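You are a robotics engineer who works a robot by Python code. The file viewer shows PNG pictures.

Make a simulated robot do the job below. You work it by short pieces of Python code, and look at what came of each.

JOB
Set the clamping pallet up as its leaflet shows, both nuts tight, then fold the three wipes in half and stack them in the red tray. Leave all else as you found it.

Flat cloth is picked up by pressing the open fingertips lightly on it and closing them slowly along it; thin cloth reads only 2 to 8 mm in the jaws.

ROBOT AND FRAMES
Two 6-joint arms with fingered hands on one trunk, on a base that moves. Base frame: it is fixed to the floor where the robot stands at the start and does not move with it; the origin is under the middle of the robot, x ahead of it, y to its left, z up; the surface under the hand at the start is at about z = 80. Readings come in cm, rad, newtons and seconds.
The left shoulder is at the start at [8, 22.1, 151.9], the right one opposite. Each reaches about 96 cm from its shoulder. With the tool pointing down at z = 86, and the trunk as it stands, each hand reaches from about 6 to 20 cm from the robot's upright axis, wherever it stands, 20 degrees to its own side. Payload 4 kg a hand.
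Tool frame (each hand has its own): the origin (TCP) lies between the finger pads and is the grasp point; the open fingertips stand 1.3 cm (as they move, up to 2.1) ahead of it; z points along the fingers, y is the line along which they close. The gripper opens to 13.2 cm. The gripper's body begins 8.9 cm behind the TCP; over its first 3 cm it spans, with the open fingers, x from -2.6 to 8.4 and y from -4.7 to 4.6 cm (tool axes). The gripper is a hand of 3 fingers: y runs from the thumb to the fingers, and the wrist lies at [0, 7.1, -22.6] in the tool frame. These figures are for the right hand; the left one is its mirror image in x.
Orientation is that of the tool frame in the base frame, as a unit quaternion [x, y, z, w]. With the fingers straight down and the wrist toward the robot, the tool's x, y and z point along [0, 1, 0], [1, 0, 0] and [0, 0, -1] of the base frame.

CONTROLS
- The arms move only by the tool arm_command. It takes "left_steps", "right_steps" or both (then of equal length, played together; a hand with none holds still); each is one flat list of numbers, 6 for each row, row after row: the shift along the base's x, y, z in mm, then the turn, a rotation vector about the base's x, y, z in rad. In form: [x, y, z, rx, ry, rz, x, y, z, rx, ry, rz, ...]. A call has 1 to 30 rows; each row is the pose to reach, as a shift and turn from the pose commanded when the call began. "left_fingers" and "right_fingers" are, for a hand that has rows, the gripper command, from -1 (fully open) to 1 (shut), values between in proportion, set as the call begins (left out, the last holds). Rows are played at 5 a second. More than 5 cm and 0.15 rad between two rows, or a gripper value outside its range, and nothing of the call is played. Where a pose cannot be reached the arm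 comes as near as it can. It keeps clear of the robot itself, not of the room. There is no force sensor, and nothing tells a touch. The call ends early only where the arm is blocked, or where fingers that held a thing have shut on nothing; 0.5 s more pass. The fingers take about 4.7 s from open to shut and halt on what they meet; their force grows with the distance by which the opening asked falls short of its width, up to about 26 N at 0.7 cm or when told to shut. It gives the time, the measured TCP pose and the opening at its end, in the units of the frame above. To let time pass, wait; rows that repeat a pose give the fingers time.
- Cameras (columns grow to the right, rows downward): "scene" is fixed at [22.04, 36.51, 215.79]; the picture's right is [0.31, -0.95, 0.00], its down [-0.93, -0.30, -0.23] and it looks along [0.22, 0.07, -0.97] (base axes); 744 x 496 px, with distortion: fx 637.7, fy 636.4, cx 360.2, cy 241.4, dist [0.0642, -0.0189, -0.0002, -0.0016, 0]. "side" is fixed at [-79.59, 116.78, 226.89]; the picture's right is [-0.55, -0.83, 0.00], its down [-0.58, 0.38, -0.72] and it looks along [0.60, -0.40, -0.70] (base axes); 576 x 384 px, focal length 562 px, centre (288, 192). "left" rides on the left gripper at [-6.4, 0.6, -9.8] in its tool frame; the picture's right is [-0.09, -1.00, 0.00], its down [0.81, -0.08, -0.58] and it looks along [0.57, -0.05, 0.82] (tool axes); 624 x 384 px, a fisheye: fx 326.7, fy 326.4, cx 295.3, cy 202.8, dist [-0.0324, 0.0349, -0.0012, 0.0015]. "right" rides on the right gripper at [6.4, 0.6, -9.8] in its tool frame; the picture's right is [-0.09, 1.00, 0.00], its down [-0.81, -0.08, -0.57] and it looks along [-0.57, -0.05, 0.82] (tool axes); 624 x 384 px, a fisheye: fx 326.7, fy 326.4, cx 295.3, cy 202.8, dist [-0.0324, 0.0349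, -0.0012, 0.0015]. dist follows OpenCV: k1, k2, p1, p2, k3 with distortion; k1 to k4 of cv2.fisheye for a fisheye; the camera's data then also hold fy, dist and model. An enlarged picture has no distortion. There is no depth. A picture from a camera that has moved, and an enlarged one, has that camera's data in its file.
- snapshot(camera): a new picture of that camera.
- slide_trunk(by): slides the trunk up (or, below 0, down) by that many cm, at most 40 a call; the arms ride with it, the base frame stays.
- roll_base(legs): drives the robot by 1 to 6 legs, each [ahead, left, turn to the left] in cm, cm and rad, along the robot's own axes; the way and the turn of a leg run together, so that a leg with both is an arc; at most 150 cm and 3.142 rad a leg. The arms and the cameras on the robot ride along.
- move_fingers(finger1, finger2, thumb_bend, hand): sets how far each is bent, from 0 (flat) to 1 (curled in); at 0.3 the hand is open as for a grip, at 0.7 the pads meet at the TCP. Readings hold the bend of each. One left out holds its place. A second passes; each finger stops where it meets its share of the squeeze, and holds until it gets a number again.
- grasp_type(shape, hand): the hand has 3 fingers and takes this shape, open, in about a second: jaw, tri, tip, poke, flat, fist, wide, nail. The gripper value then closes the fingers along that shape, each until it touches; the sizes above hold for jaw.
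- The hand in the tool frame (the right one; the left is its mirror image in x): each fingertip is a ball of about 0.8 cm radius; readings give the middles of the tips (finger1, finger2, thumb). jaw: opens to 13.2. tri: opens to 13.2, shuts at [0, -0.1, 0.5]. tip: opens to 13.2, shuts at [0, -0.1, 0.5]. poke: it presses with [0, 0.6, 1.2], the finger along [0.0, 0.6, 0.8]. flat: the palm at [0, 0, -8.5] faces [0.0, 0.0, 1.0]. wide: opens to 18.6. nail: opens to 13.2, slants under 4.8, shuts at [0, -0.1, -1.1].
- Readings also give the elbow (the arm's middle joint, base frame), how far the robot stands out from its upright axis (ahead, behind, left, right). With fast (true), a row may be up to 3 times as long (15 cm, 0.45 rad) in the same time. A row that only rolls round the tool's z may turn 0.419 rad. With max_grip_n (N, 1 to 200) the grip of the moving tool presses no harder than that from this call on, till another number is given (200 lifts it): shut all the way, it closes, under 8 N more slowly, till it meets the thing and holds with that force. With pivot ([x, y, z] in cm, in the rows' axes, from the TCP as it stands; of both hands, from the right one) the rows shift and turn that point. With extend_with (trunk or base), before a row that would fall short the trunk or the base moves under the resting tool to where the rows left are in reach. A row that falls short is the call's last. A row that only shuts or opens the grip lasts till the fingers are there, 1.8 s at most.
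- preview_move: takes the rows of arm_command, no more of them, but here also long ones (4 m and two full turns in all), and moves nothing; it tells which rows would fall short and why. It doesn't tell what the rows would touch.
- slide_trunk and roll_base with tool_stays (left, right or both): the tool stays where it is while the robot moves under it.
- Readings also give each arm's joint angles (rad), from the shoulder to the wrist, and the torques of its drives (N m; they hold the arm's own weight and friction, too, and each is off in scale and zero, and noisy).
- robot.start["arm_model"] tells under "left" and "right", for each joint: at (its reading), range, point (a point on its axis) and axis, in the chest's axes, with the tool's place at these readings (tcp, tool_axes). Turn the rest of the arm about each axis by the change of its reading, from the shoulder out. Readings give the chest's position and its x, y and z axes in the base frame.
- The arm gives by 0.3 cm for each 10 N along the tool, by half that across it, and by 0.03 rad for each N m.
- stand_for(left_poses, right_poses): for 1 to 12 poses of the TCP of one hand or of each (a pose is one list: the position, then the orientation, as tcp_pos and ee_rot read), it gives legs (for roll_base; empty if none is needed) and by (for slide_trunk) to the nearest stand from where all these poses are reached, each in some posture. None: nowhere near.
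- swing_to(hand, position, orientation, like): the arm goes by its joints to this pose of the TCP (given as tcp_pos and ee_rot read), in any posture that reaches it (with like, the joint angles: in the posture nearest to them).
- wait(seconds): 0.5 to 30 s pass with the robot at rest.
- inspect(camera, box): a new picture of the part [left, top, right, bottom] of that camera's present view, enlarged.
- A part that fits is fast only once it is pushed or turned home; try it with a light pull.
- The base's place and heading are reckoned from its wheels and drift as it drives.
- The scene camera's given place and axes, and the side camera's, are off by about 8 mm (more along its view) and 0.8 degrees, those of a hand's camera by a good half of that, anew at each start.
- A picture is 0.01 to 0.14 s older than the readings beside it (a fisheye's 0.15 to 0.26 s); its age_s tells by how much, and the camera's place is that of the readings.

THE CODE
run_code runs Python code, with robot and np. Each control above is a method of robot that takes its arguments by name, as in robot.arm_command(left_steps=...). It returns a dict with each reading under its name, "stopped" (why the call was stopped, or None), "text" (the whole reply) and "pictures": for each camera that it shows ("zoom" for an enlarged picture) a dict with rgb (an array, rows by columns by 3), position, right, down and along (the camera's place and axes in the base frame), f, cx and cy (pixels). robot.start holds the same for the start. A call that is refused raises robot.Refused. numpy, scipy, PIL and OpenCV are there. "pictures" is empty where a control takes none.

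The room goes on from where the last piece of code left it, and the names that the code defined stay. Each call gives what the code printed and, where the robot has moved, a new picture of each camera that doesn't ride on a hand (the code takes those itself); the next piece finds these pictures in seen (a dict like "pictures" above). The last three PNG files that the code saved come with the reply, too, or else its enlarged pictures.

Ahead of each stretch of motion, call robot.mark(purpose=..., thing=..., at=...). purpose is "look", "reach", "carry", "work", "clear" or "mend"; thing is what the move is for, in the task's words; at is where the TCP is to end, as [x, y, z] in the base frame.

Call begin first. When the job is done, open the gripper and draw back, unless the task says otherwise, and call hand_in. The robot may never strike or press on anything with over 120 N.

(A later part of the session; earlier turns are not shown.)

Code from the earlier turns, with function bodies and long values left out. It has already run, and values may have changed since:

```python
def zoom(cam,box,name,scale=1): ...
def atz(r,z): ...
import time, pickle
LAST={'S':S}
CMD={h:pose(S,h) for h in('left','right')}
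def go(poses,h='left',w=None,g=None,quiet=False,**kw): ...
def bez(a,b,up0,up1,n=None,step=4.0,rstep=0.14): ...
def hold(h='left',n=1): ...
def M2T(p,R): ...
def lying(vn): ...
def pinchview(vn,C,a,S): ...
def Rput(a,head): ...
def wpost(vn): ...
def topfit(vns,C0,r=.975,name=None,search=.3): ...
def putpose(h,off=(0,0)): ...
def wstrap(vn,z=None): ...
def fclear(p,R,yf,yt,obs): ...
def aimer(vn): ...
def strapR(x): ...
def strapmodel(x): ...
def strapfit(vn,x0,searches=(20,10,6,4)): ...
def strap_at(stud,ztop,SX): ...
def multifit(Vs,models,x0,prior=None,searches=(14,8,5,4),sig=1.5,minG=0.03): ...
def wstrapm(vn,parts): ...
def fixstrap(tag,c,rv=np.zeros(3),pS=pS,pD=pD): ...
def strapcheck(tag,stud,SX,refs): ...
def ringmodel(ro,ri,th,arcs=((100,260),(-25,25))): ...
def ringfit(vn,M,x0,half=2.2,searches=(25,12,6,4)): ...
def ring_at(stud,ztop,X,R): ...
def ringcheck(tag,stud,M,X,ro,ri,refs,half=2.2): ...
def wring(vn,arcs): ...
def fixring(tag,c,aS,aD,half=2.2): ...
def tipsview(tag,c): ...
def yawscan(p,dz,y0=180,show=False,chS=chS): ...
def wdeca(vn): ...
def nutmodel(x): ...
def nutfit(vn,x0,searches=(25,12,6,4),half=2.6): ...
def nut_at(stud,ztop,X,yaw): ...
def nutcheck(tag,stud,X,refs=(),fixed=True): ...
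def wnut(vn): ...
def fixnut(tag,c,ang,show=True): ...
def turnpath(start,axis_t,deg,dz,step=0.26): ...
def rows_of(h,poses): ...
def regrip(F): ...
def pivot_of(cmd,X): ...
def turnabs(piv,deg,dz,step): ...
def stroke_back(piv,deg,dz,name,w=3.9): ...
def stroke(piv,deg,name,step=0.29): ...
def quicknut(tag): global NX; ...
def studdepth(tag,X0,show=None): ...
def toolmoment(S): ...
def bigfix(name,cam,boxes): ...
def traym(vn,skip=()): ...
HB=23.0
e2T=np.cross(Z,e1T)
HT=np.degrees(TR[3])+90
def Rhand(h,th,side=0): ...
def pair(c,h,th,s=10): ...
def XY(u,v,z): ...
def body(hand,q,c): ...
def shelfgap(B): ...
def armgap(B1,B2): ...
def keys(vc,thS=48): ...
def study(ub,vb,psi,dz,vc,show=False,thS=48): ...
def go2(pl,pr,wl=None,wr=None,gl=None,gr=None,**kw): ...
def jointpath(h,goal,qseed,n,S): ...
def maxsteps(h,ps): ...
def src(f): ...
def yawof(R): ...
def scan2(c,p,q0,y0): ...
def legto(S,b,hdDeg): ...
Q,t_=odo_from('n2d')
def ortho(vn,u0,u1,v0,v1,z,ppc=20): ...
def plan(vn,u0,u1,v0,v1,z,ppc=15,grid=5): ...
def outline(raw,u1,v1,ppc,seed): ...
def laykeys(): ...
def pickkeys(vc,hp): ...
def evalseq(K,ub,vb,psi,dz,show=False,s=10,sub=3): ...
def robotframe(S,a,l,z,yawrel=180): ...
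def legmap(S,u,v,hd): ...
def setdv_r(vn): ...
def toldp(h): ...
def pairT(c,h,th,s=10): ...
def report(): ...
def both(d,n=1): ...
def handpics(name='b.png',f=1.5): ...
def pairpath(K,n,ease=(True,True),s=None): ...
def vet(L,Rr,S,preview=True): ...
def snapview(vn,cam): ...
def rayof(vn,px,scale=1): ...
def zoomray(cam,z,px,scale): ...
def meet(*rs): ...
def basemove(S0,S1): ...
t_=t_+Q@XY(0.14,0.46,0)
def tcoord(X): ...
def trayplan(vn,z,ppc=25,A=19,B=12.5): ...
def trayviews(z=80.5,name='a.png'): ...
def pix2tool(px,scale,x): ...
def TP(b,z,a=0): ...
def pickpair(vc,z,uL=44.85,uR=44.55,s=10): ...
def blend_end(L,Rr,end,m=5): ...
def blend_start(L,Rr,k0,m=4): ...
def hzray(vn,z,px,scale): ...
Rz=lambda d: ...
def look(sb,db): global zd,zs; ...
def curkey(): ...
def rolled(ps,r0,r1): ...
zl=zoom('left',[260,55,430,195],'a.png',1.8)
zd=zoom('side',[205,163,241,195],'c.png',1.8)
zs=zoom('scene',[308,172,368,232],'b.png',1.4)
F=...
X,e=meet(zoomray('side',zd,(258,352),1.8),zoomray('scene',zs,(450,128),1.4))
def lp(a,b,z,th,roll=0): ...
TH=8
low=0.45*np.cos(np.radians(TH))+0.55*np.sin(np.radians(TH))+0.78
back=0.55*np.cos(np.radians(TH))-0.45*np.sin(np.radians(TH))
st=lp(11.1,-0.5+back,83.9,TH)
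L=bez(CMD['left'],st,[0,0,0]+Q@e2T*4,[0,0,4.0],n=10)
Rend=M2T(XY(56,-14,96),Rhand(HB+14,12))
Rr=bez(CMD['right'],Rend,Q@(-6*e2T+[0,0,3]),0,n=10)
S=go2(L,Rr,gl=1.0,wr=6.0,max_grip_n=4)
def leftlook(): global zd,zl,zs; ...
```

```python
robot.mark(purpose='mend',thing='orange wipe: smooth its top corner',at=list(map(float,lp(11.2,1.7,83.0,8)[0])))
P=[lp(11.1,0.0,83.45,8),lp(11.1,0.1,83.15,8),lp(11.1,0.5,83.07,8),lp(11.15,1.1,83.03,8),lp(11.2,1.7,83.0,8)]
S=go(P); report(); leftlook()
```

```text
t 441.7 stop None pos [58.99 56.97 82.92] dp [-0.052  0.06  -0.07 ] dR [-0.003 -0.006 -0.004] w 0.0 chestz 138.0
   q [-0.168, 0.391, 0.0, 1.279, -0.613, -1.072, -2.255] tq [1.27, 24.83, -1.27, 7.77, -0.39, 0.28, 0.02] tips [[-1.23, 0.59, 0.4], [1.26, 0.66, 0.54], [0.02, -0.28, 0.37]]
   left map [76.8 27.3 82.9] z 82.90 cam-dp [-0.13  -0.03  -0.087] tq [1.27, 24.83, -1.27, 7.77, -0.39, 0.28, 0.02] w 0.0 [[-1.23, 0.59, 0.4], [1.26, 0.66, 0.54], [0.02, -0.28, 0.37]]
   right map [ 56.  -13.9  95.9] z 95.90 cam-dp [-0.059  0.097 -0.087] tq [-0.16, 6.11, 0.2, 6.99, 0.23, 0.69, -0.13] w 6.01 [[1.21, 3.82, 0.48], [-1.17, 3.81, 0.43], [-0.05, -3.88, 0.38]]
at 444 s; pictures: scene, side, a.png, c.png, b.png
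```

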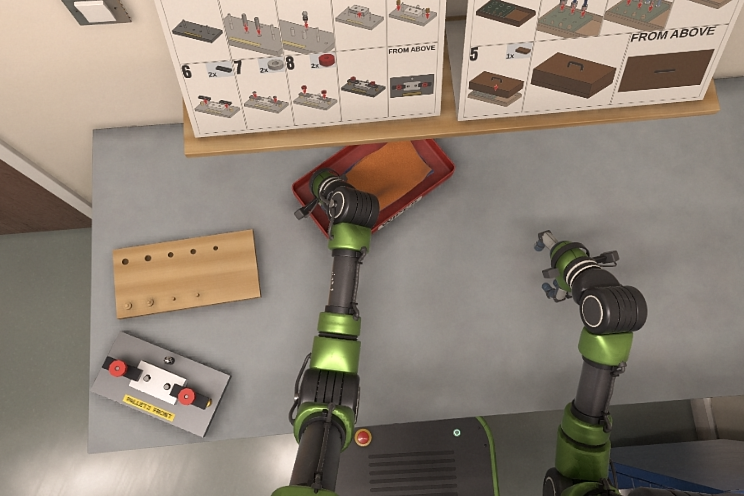

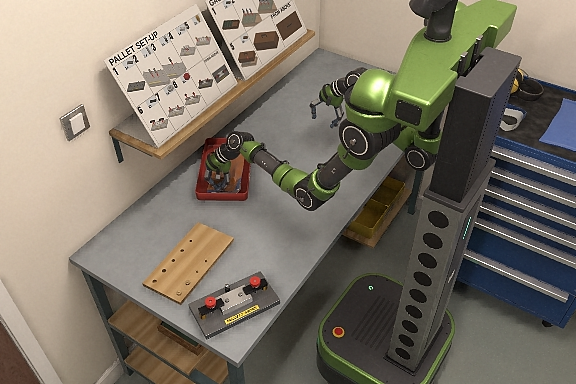

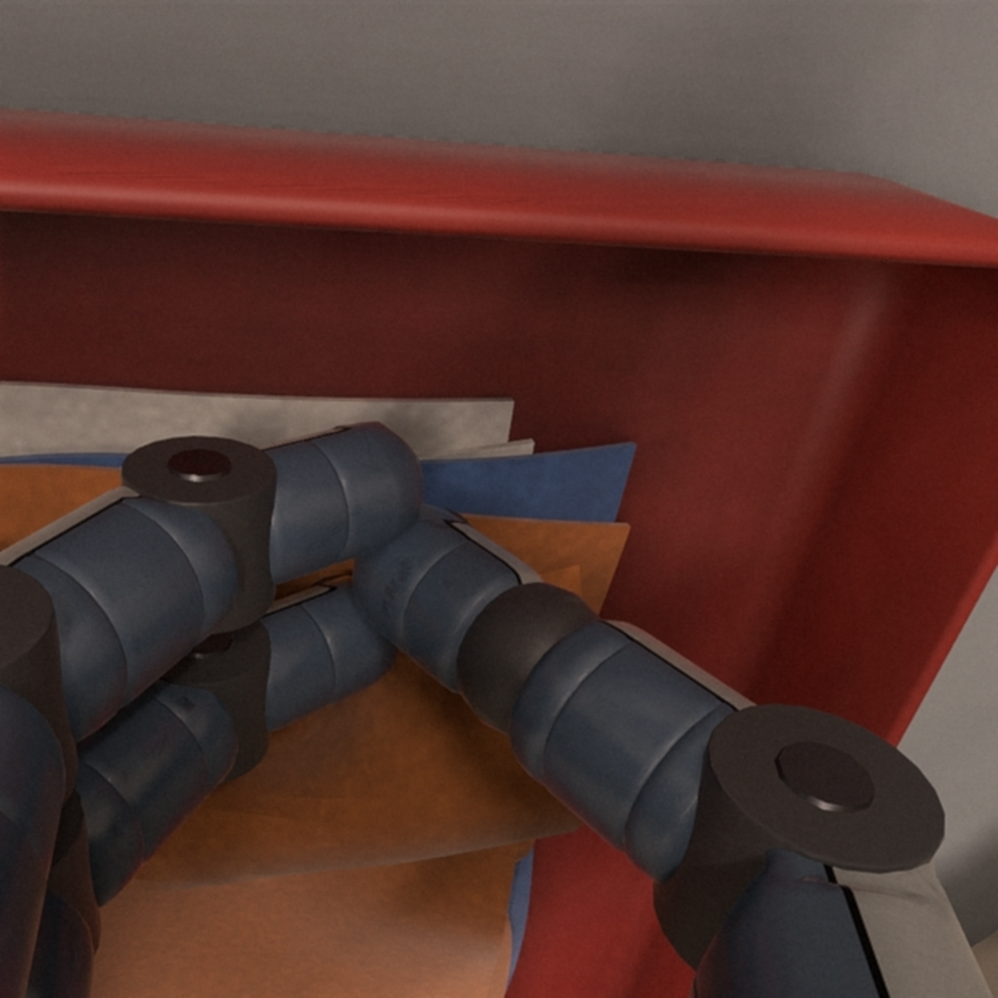

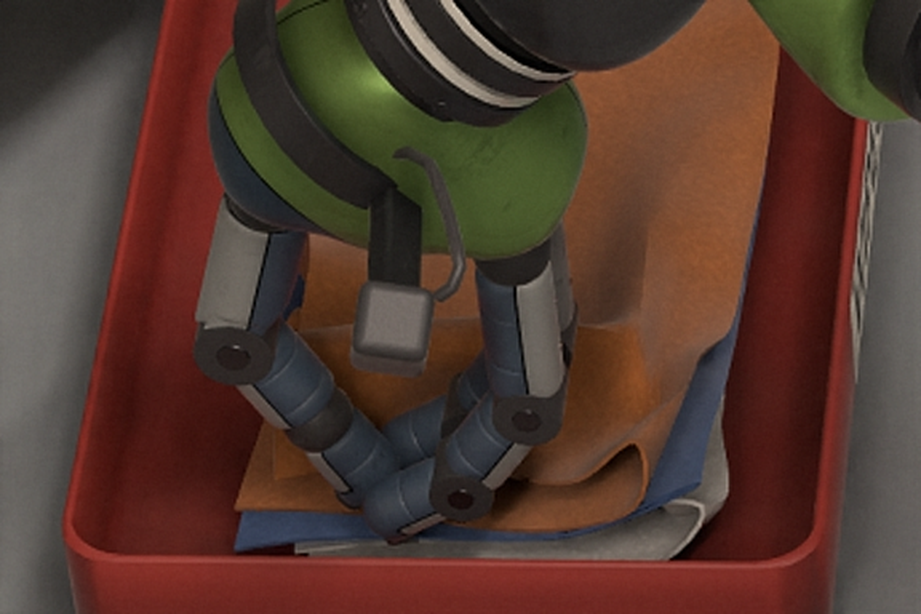

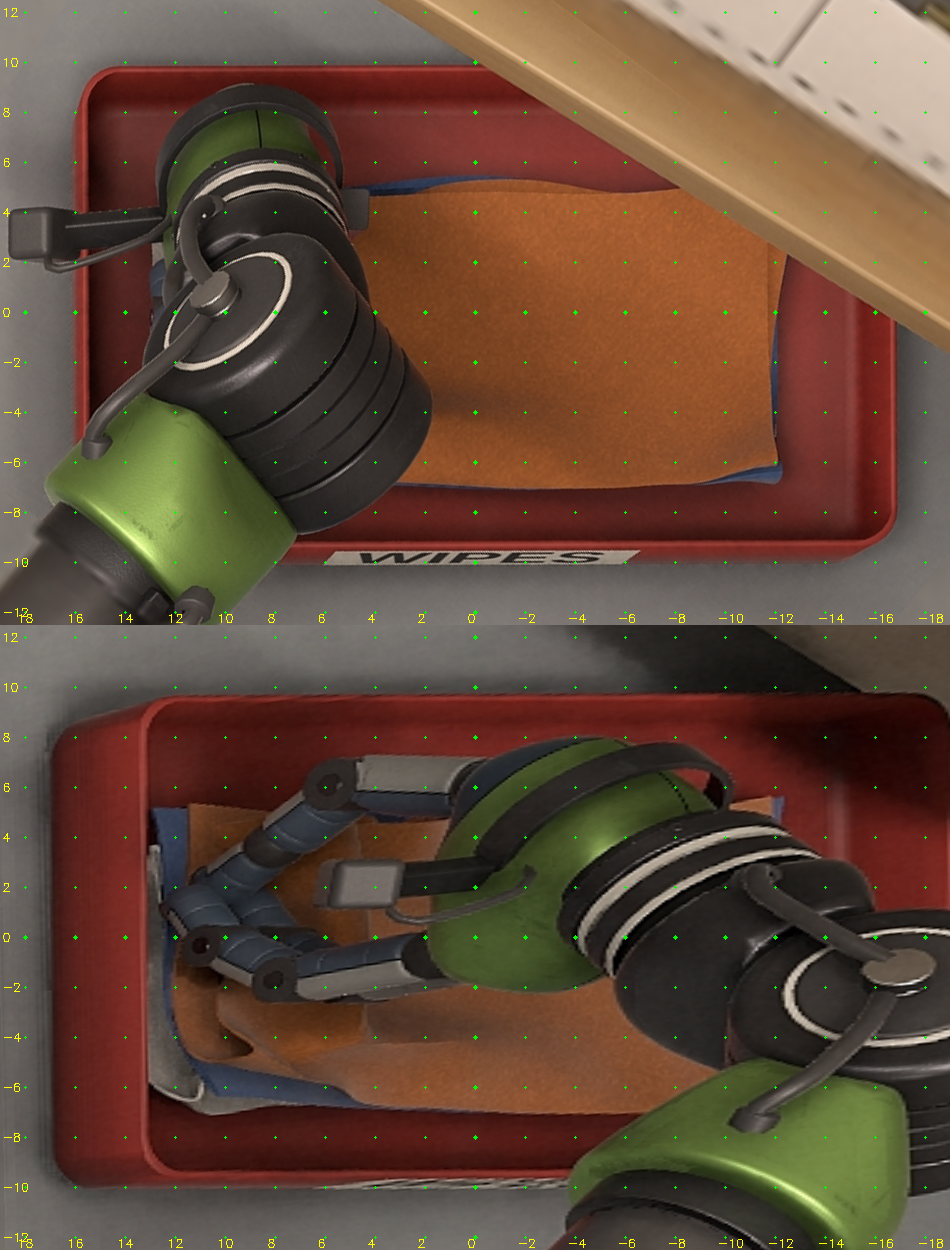

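```python
robot.mark(purpose='mend',thing='orange wipe: smooth its top corner',at=list(map(float,lp(12.9,2.6,82.95,8)[0])))
P=[lp(11.55,1.95,82.99,8),lp(12.0,2.2,82.98,8),lp(12.45,2.42,82.96,8),lp(12.9,2.6,82.95,8)]
S=go(P); report(); leftlook()
```

```text
t 444.7 stop None pos [58.1  58.69 82.8 ] dp [-0.045  0.079 -0.14 ] dR [-0.003 -0.006 -0.004] w 0.0 chestz 138.0
   q [-0.131, 0.377, 0.0, 1.297, -0.592, -1.054, -2.292] tq [1.41, 23.51, -1.38, 8.41, -0.29, 0.31, -0.03] tips [[-1.23, 0.59, 0.4], [1.26, 0.66, 0.54], [0.02, -0.28, 0.37]]
   left map [76.6 29.2 82.8] z 82.78 cam-dp [-0.109 -0.012 -0.164] tq [1.41, 23.51, -1.38, 8.41, -0.29, 0.31, -0.03] w 0.0 [[-1.23, 0.59, 0.4], [1.26, 0.66, 0.54], [0.02, -0.28, 0.37]]
   right map [ 56.  -13.9  95.9] z 95.90 cam-dp [-0.059  0.117 -0.087] tq [0.97, 6.76, -0.48, 6.35, 0.2, 0.73, -0.06] w 6.01 [[1.21, 3.82, 0.48], [-1.17, 3.81, 0.43], [-0.05, -3.88, 0.38]]
at 445 s; pictures: scene, side, a.png, c.png, b.png
```

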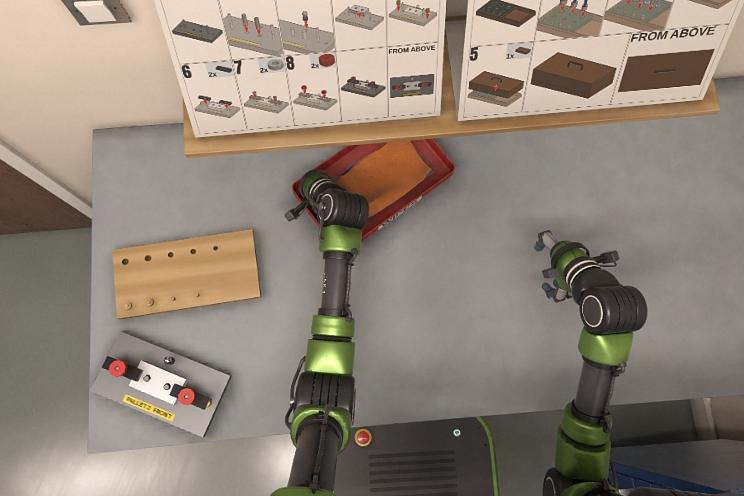

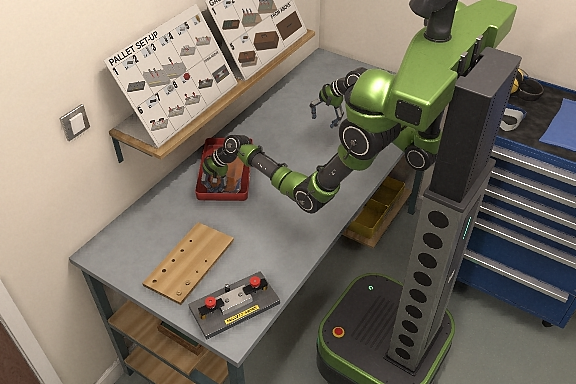

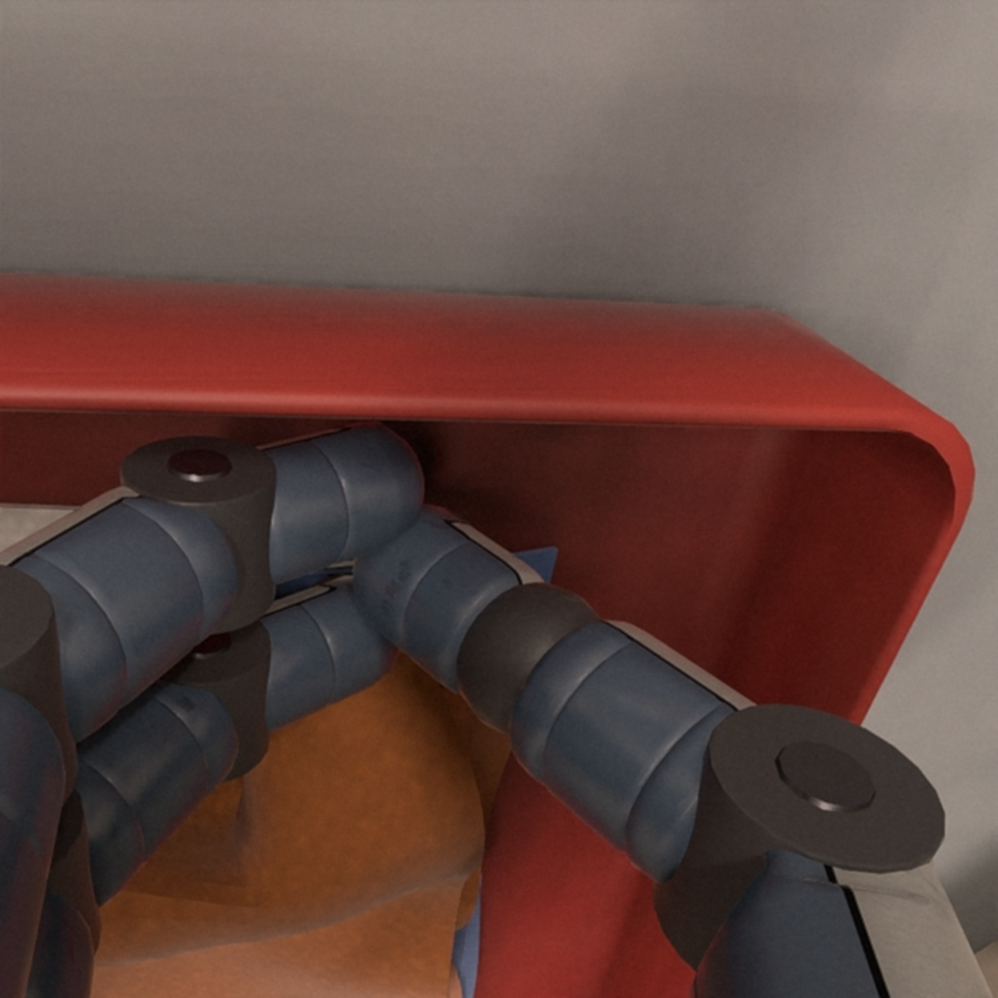

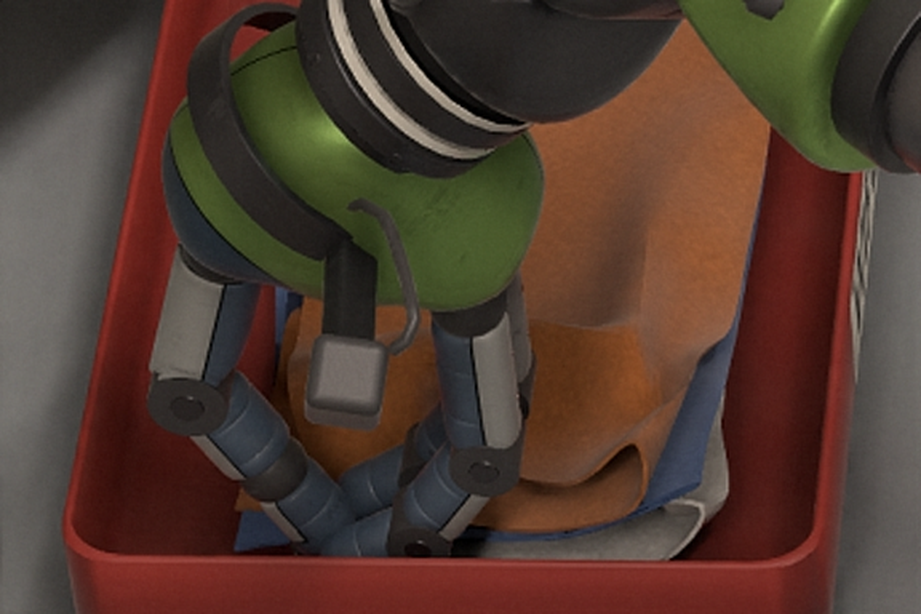

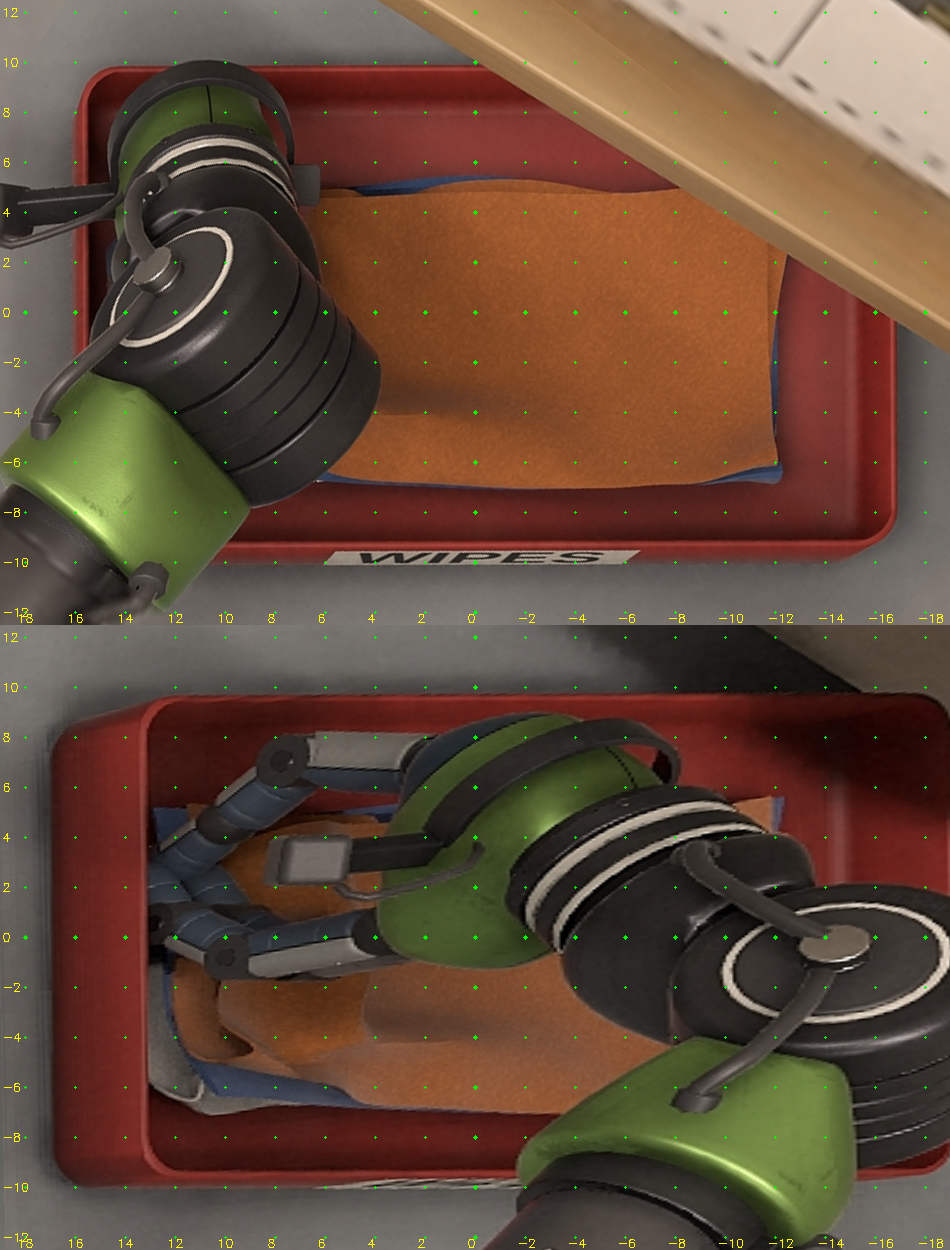

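```python
end=lp(11.5,-2.0,90.5,12)
P=bez(CMD['left'],end,[0,0,4.0],list(-(end[0]-CMD['left'][0])*np.array([.5,.5,0.15])),step=1.8)
for p,R in P: print(tcoord(p))
vet(P,hold('right',len(P)),S)
```

```text
[14.77  3.31 84.18]
[14.67  2.99 85.65]
[14.47  2.37 87.12]
[14.18  1.49 88.4 ]
[13.86  0.49 89.39]
[13.56 -0.45 90.08]
[13.32 -1.19 90.49]
steps (np.float64(1.6), 0.012) (np.float64(0.0), 0.0) margins 0.67 0.21 err 0.00 shelf 5.2 arms 25.4 min|q5| 1.08
every row is in reach
at 445 s; pictures: scene, side
```

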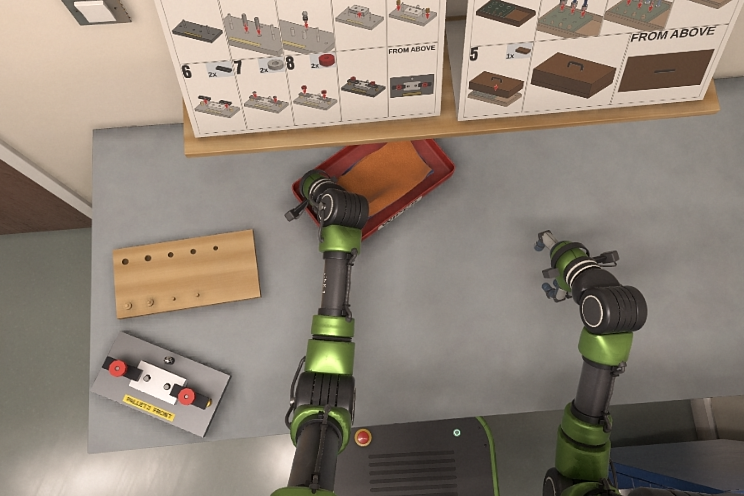

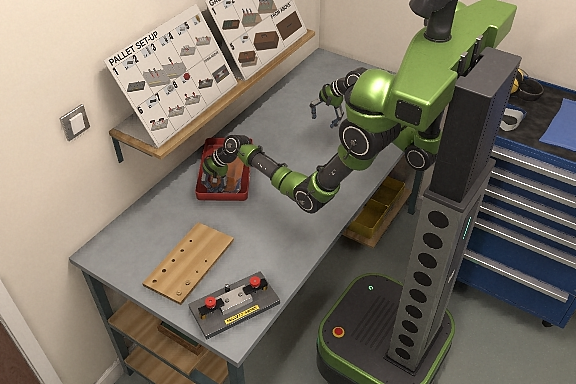

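```python
robot.mark(purpose='clear',thing='orange wipe',at=list(map(float,end[0])))
S=go(P); report(); time.sleep(.5); snapview('hl','left'); zl=zoom('left',[150,60,450,330],'a.png',1.6); zd=zoom('side',[200,155,245,197],'c.png',1.6); trayviews(81.4,'b.png')
```

```text
t 447.2 stop None pos [56.67 54.15 90.4 ] dp [-0.038  0.127 -0.09 ] dR [-0.003 -0.003 -0.006] w 0.0 chestz 138.0
   q [-0.234, 0.305, 0.0, 1.604, -0.648, -1.257, -2.33] tq [0.69, 21.5, -1.26, 8.35, -0.41, 0.33, 0.02] tips [[-1.23, 0.59, 0.4], [1.29, 0.62, 0.48], [-0.01, -0.42, 0.42]]
   left map [73.5 25.7 90.4] z 90.39 cam-dp [-0.113  0.034 -0.099] tq [0.69, 21.5, -1.26, 8.35, -0.41, 0.33, 0.02] w 0.0 [[-1.23, 0.59, 0.4], [1.29, 0.62, 0.48], [-0.01, -0.42, 0.42]]
   right map [ 56.  -13.9  95.9] z 95.89 cam-dp [-0.049  0.097 -0.097] tq [0.29, 6.76, 0.61, 6.3, 0.27, 0.81, -0.12] w 6.01 [[1.21, 3.82, 0.48], [-1.17, 3.81, 0.43], [-0.05, -3.88, 0.38]]
at 447 s; pictures: scene, side, a.png, c.png, b.png
```

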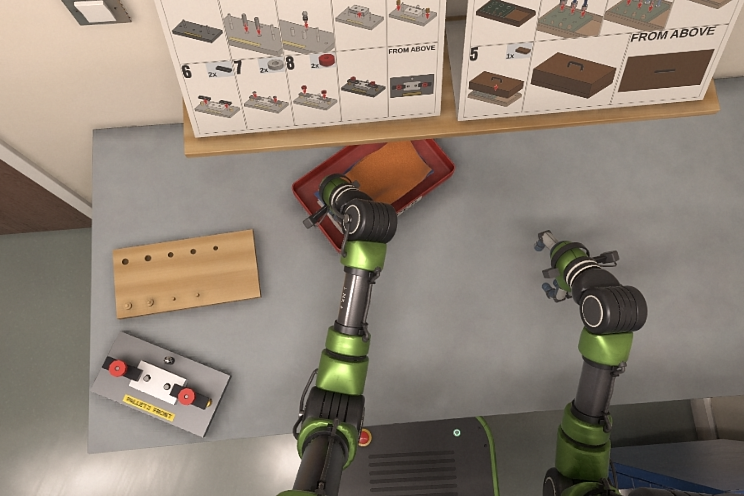

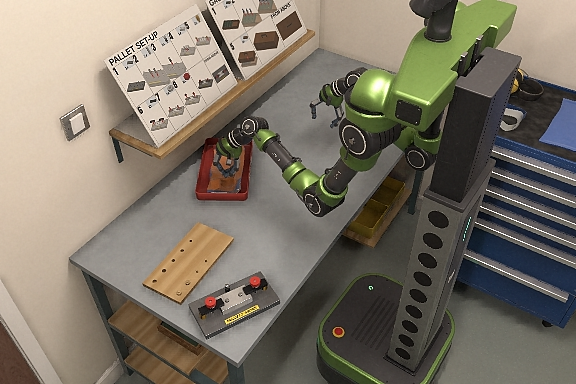

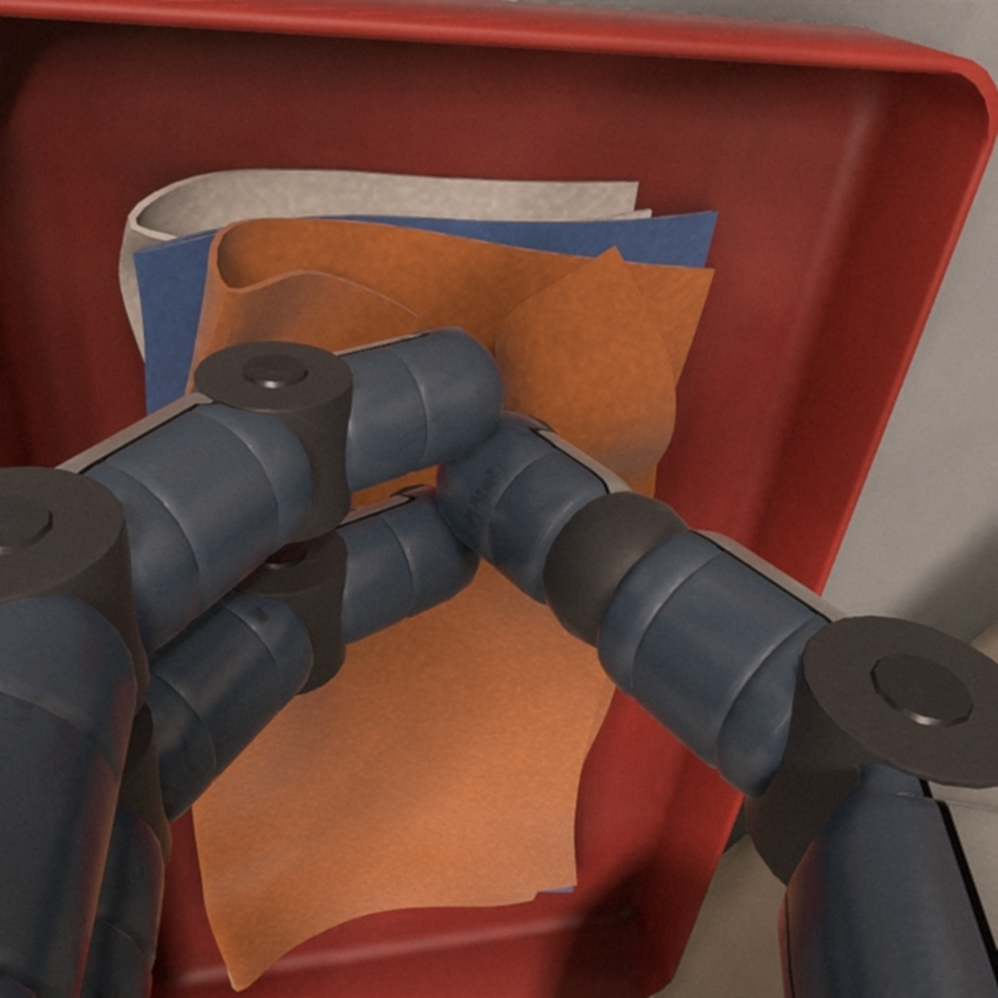

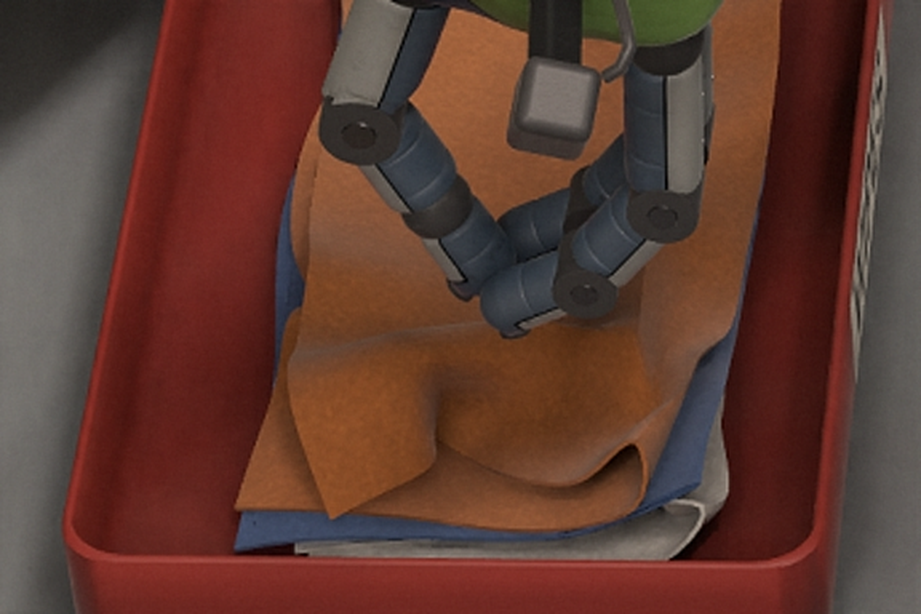

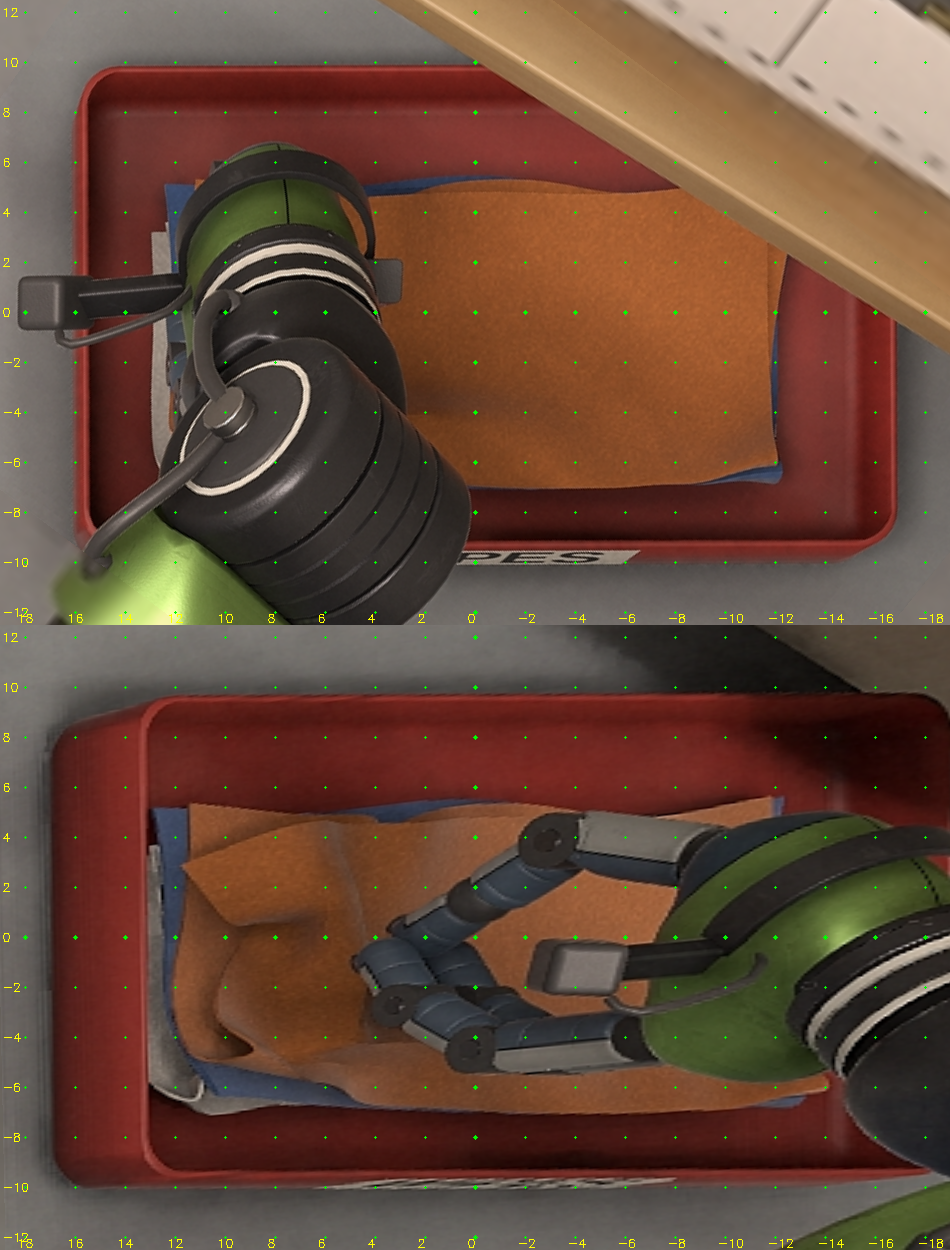

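```python
zl=zoom('left',[205,110,375,225],'a.png',1.6); zd=zoom('side',[209,173,238,194],'c.png',1.6)
print({k:v for k,v in zl.items() if k!='rgb'}, zl['rgb'].shape, zd['rgb'].shape)
```

```text
{'position': array([49.83, 55.57, 99.86]), 'right': array([0.478, 0.854, 0.207]), 'down': array([ 0.642, -0.5  ,  0.581]), 'along': array([ 0.599, -0.145, -0.787]), 'f': 1134.6, 'cx': 332.4, 'cy': 443.1, 'age_s': 0.159} (624, 624, 3) (384, 576, 3)
at 447 s; pictures: a.png, c.png
```

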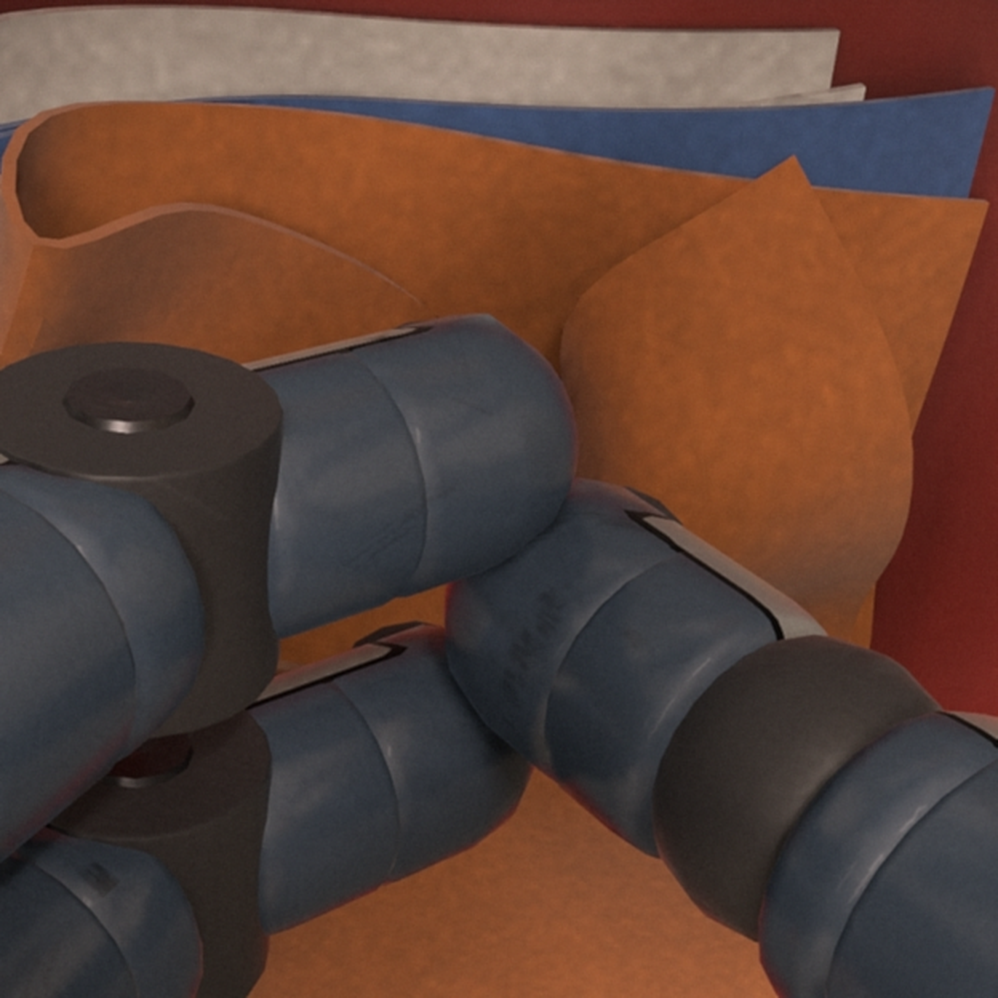

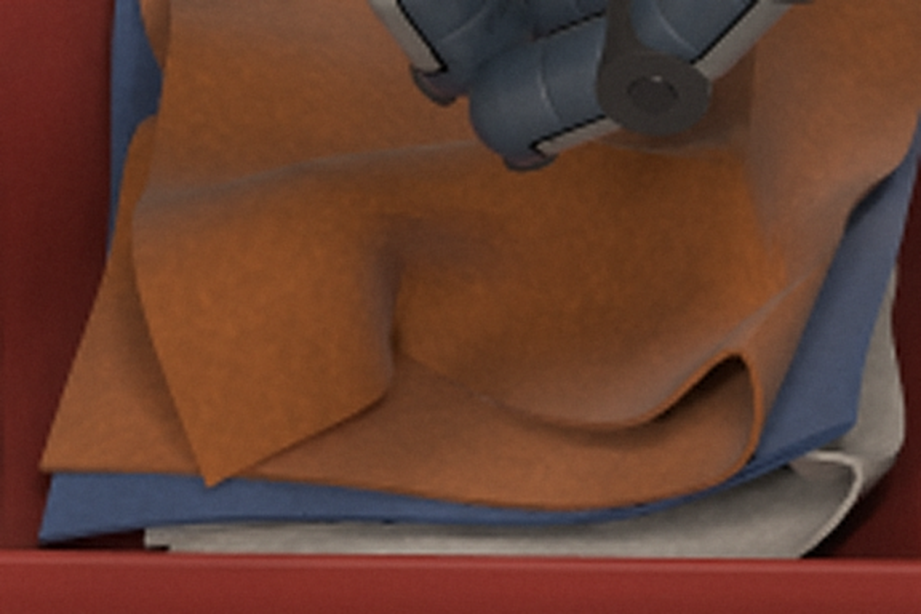

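```python
def tri(pl,ps):
    X,e=meet(hzray('hl',zl,pl,1.6),zoomray('side',zd,ps,1.6)); return tcoord(X),e
print('corner',tri((795,157),(212,485)))
print('lower corner',tri((988,201),(40,468)))
print('blue corner',tri((992,88),(40,540)))
print('knee',tri((582,297),(385,397)))
print('foldtop',tri((50,245),(740,352)))
def dense(pts,n=40):
    pts=np.array(pts,float); return np.concatenate([np.linspace(a,b,n,endpoint=False) for a,b in zip(pts[:-1],pts[1:])]+[pts[-1:]])
def match(pls,pss):
    D=dense(pls,12)
    for ps in pss:
        r=zoomray('side',zd,ps,1.6); best=min(((meet(hzray('hl',zl,p,1.6),r),tuple(p)) for p in D),key=lambda x:np.linalg.norm(np.cross(x[0][0]-r[0],r[1])))
        print(ps,np.round(best[1]),tcoord(best[0][0]),best[0][1])
print('far edge'); match([(795,157),(840,245),(885,335),(908,410),(911,480),(900,545),(875,590),(860,630)],[(190,430),(165,360),(143,290),(133,230),(148,180)])
print('side edge'); match([(795,157),(700,215),(620,262),(582,297),(562,340),(560,380)],[(270,457),(330,427),(385,397),(393,370)])
print('arch edge'); match([(50,245),(100,237),(150,215),(195,206),(250,215),(320,243),(380,275),(425,308)],[(700,378),(660,415),(610,428),(540,418),(480,395),(430,368),(402,352)])
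for z in (81.35,):
    o,d=zoomray('side',zd,(402,352),1.6); print('foot',tcoord(o+d*(z-o[2])/d[2]))
```

```text
corner (array([11.69,  2.86, 81.38]), [0.03, 0.03])
lower corner (array([11.11,  5.43, 81.1 ]), [0.01, 0.01])
blue corner (array([12.29,  5.31, 80.8 ]), [0.01, 0.01])
knee (array([10.28,  0.49, 81.84]), [0.05, 0.05])
foldtop (array([11.76, -4.98, 84.22]), [0.04, 0.04])
far edge
(190, 430) [829. 223.] [11.16  3.16 81.96] [0.01, 0.01]
(165, 360) [874. 312.] [10.45  3.55 82.68] [0.02, 0.02]
(143, 290) [906. 404.] [ 9.65  3.89 83.29] [0.01, 0.01]
(133, 230) [906. 507.] [ 8.34  4.2  83.24] [0.01, 0.01]
(148, 180) [871. 600.] [ 6.89  4.19 82.91] [0.0, 0.0]
side edge
(270, 457) [716. 205.] [11.14  2.05 81.42] [0.0, 0.0]
(330, 427) [640. 250.] [10.7   1.21 81.6 ] [0.01, 0.01]
(385, 397) [562. 343.] [ 9.27  0.64 80.86] [0.0, 0.0]
(393, 370) [565. 333.] [ 9.94  0.34 82.04] [0.0, 0.0]
arch edge
(700, 378) [112. 232.] [11.66 -4.4  83.62] [0.0, 0.0]
(660, 415) [180. 209.] [11.56 -3.76 82.77] [0.01, 0.01]
(610, 428) [262. 220.] [11.23 -2.94 82.18] [0.01, 0.01]
(540, 418) [365. 267.] [10.54 -1.82 81.7 ] [0.01, 0.01]
(480, 395) [425. 308.] [10.05 -1.02 81.65] [0.12, 0.12]
(430, 368) [425. 308.] [10.36 -0.77 82.42] [0.5, 0.5]
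(402, 352) [425. 308.] [10.56 -0.64 82.89] [0.71, 0.71]
foot [ 8.83  0.39 81.35]
at 447 s; pictures: none, as the robot has not moved
```

```python
TIPI=np.array([1.29,0.62,0.48])
def fp(a,b,zb,th=8,side=-12):
    R=Rhand(HT,th,side); return M2T(TP(b,zb+0.8,a)-R@TIPI,R)
R=Rhand(HT,8,-12)
for t in ([1.29,.62,.48],[-1.23,.59,.4],[0,-.42,.42]):
    print(tcoord(TP(2.0,81.35+.8,9.9)+R@(np.array(t)-TIPI)))
e1=fp(9.85,2.0,83.6)
P=bez(CMD['left'],e1,list((e1[0]-CMD['left'][0])*np.array([.4,.4,.1])),[0,0,2.5],step=1.8,rstep=.06)+[fp(9.85,2.0,82.9),fp(9.85,2.0,82.3),fp(9.9,2.03,81.8),fp(9.95,2.1,81.5)]
for p,R in P: print(tcoord(Q.T@(p+R@TIPI-t_)))
P2=[fp(10.3,2.6,81.45),fp(10.7,3.2,81.42),fp(11.1,3.8,81.4),fp(11.6,4.6,81.4)]
vet(P+P2,hold('right',len(P+P2)),S)
```

```text
[ 9.9   2.   82.15]
[12.35  1.95 82.75]
[11.15  2.98 82.62]
[10.14 -1.77 89.58]
[10.05 -0.71 88.91]
[ 9.95  0.43 87.89]
[ 9.88  1.36 86.63]
[ 9.84  1.87 85.38]
[ 9.85  2.   84.4 ]
[ 9.85  2.   83.7 ]
[ 9.85  2.   83.1 ]
[ 9.9   2.03 82.6 ]
[ 9.95  2.1  82.3 ]
steps (np.float64(1.53), 0.043) (np.float64(0.0), 0.0) margins 0.67 0.21 err 0.00 shelf 2.3 arms 25.6 min|q5| 1.11
every row is in reach
at 447 s; pictures: scene, side
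```

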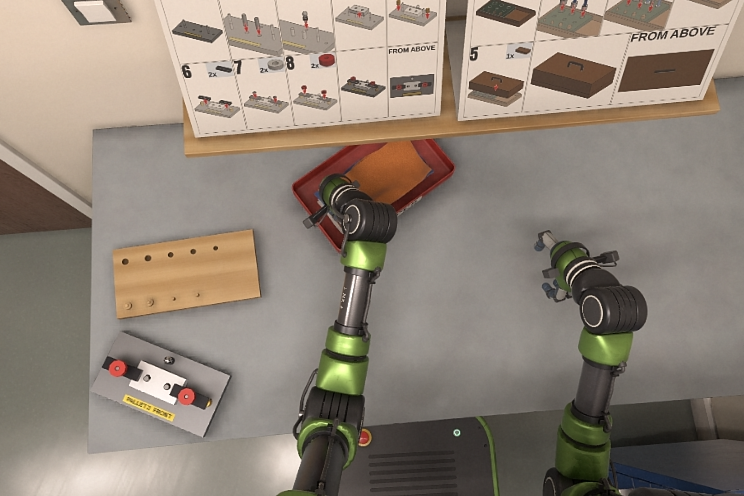

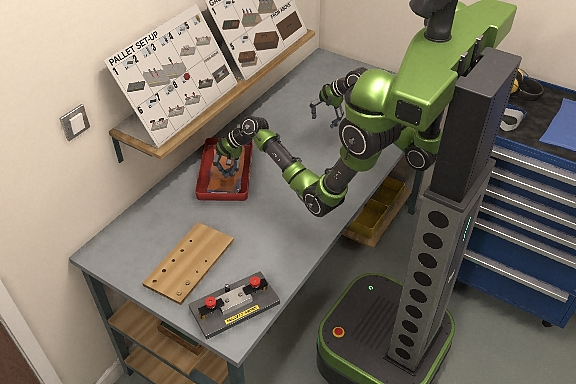

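```python
def fp(a,b,zb,th=11,side=-10):
    R=Rhand(HT,th,side); return M2T(TP(b,zb+0.8,a)-R@TIPI,R)
e1=fp(9.85,2.0,83.6)
P=bez(CMD['left'],e1,list((e1[0]-CMD['left'][0])*np.array([.4,.4,.1])),[0,0,2.5],step=1.8,rstep=.06)+[fp(9.85,2.0,82.9),fp(9.85,2.0,82.3),fp(9.9,2.03,81.8),fp(9.95,2.1,81.5)]
P2=[fp(10.3,2.6,81.45),fp(10.7,3.2,81.42),fp(11.1,3.8,81.4),fp(11.6,4.6,81.4)]
if vet(P+P2,hold('right',len(P+P2)),S):
    robot.mark(purpose='mend',thing='orange wipe: smooth its top corner',at=list(map(float,P[-1][0])))
    S=go(P); report()
    def tipnow():
        p,R,_=toldp('left'); print('inner tip centre',tcoord(Q.T@(p+R@np.array(LAST['S']['left_fingertips'][1])-t_)))
    tipnow(); leftlook()
```

```text
steps (np.float64(1.53), 0.034) (np.float64(0.0), 0.0) margins 0.68 0.21 err 0.00 shelf 3.5 arms 25.5 min|q5| 1.08
every row is in reach
t 449.8 stop None pos [59.49 57.71 83.  ] dp [-0.098  0.113 -0.092] dR [-0.005  0.002 -0.002] w 0.0 chestz 138.0
   q [-0.222, 0.482, 0.0, 1.115, -0.799, -1.136, -2.206] tq [1.31, 25.67, -1.3, 7.69, -0.44, 0.19, 0.0] tips [[-1.23, 0.59, 0.4], [1.29, 0.62, 0.48], [-0.01, -0.32, 0.39]]
   left map [77.5 27.8 83. ] z 82.98 cam-dp [-0.179  0.028 -0.117] tq [1.31, 25.67, -1.3, 7.69, -0.44, 0.19, 0.0] w 0.0 [[-1.23, 0.59, 0.4], [1.29, 0.62, 0.48], [-0.01, -0.32, 0.39]]
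   right map [ 56.  -13.9  95.9] z 95.89 cam-dp [-0.049  0.097 -0.097] tq [0.17, 6.58, -0.31, 5.79, 0.32, 0.74, -0.18] w 6.01 [[1.21, 3.82, 0.48], [-1.17, 3.81, 0.43], [-0.05, -3.88, 0.38]]
inner tip centre [10.11  2.02 82.18]
at 452 s; pictures: scene, side, a.png, c.png, b.png
```

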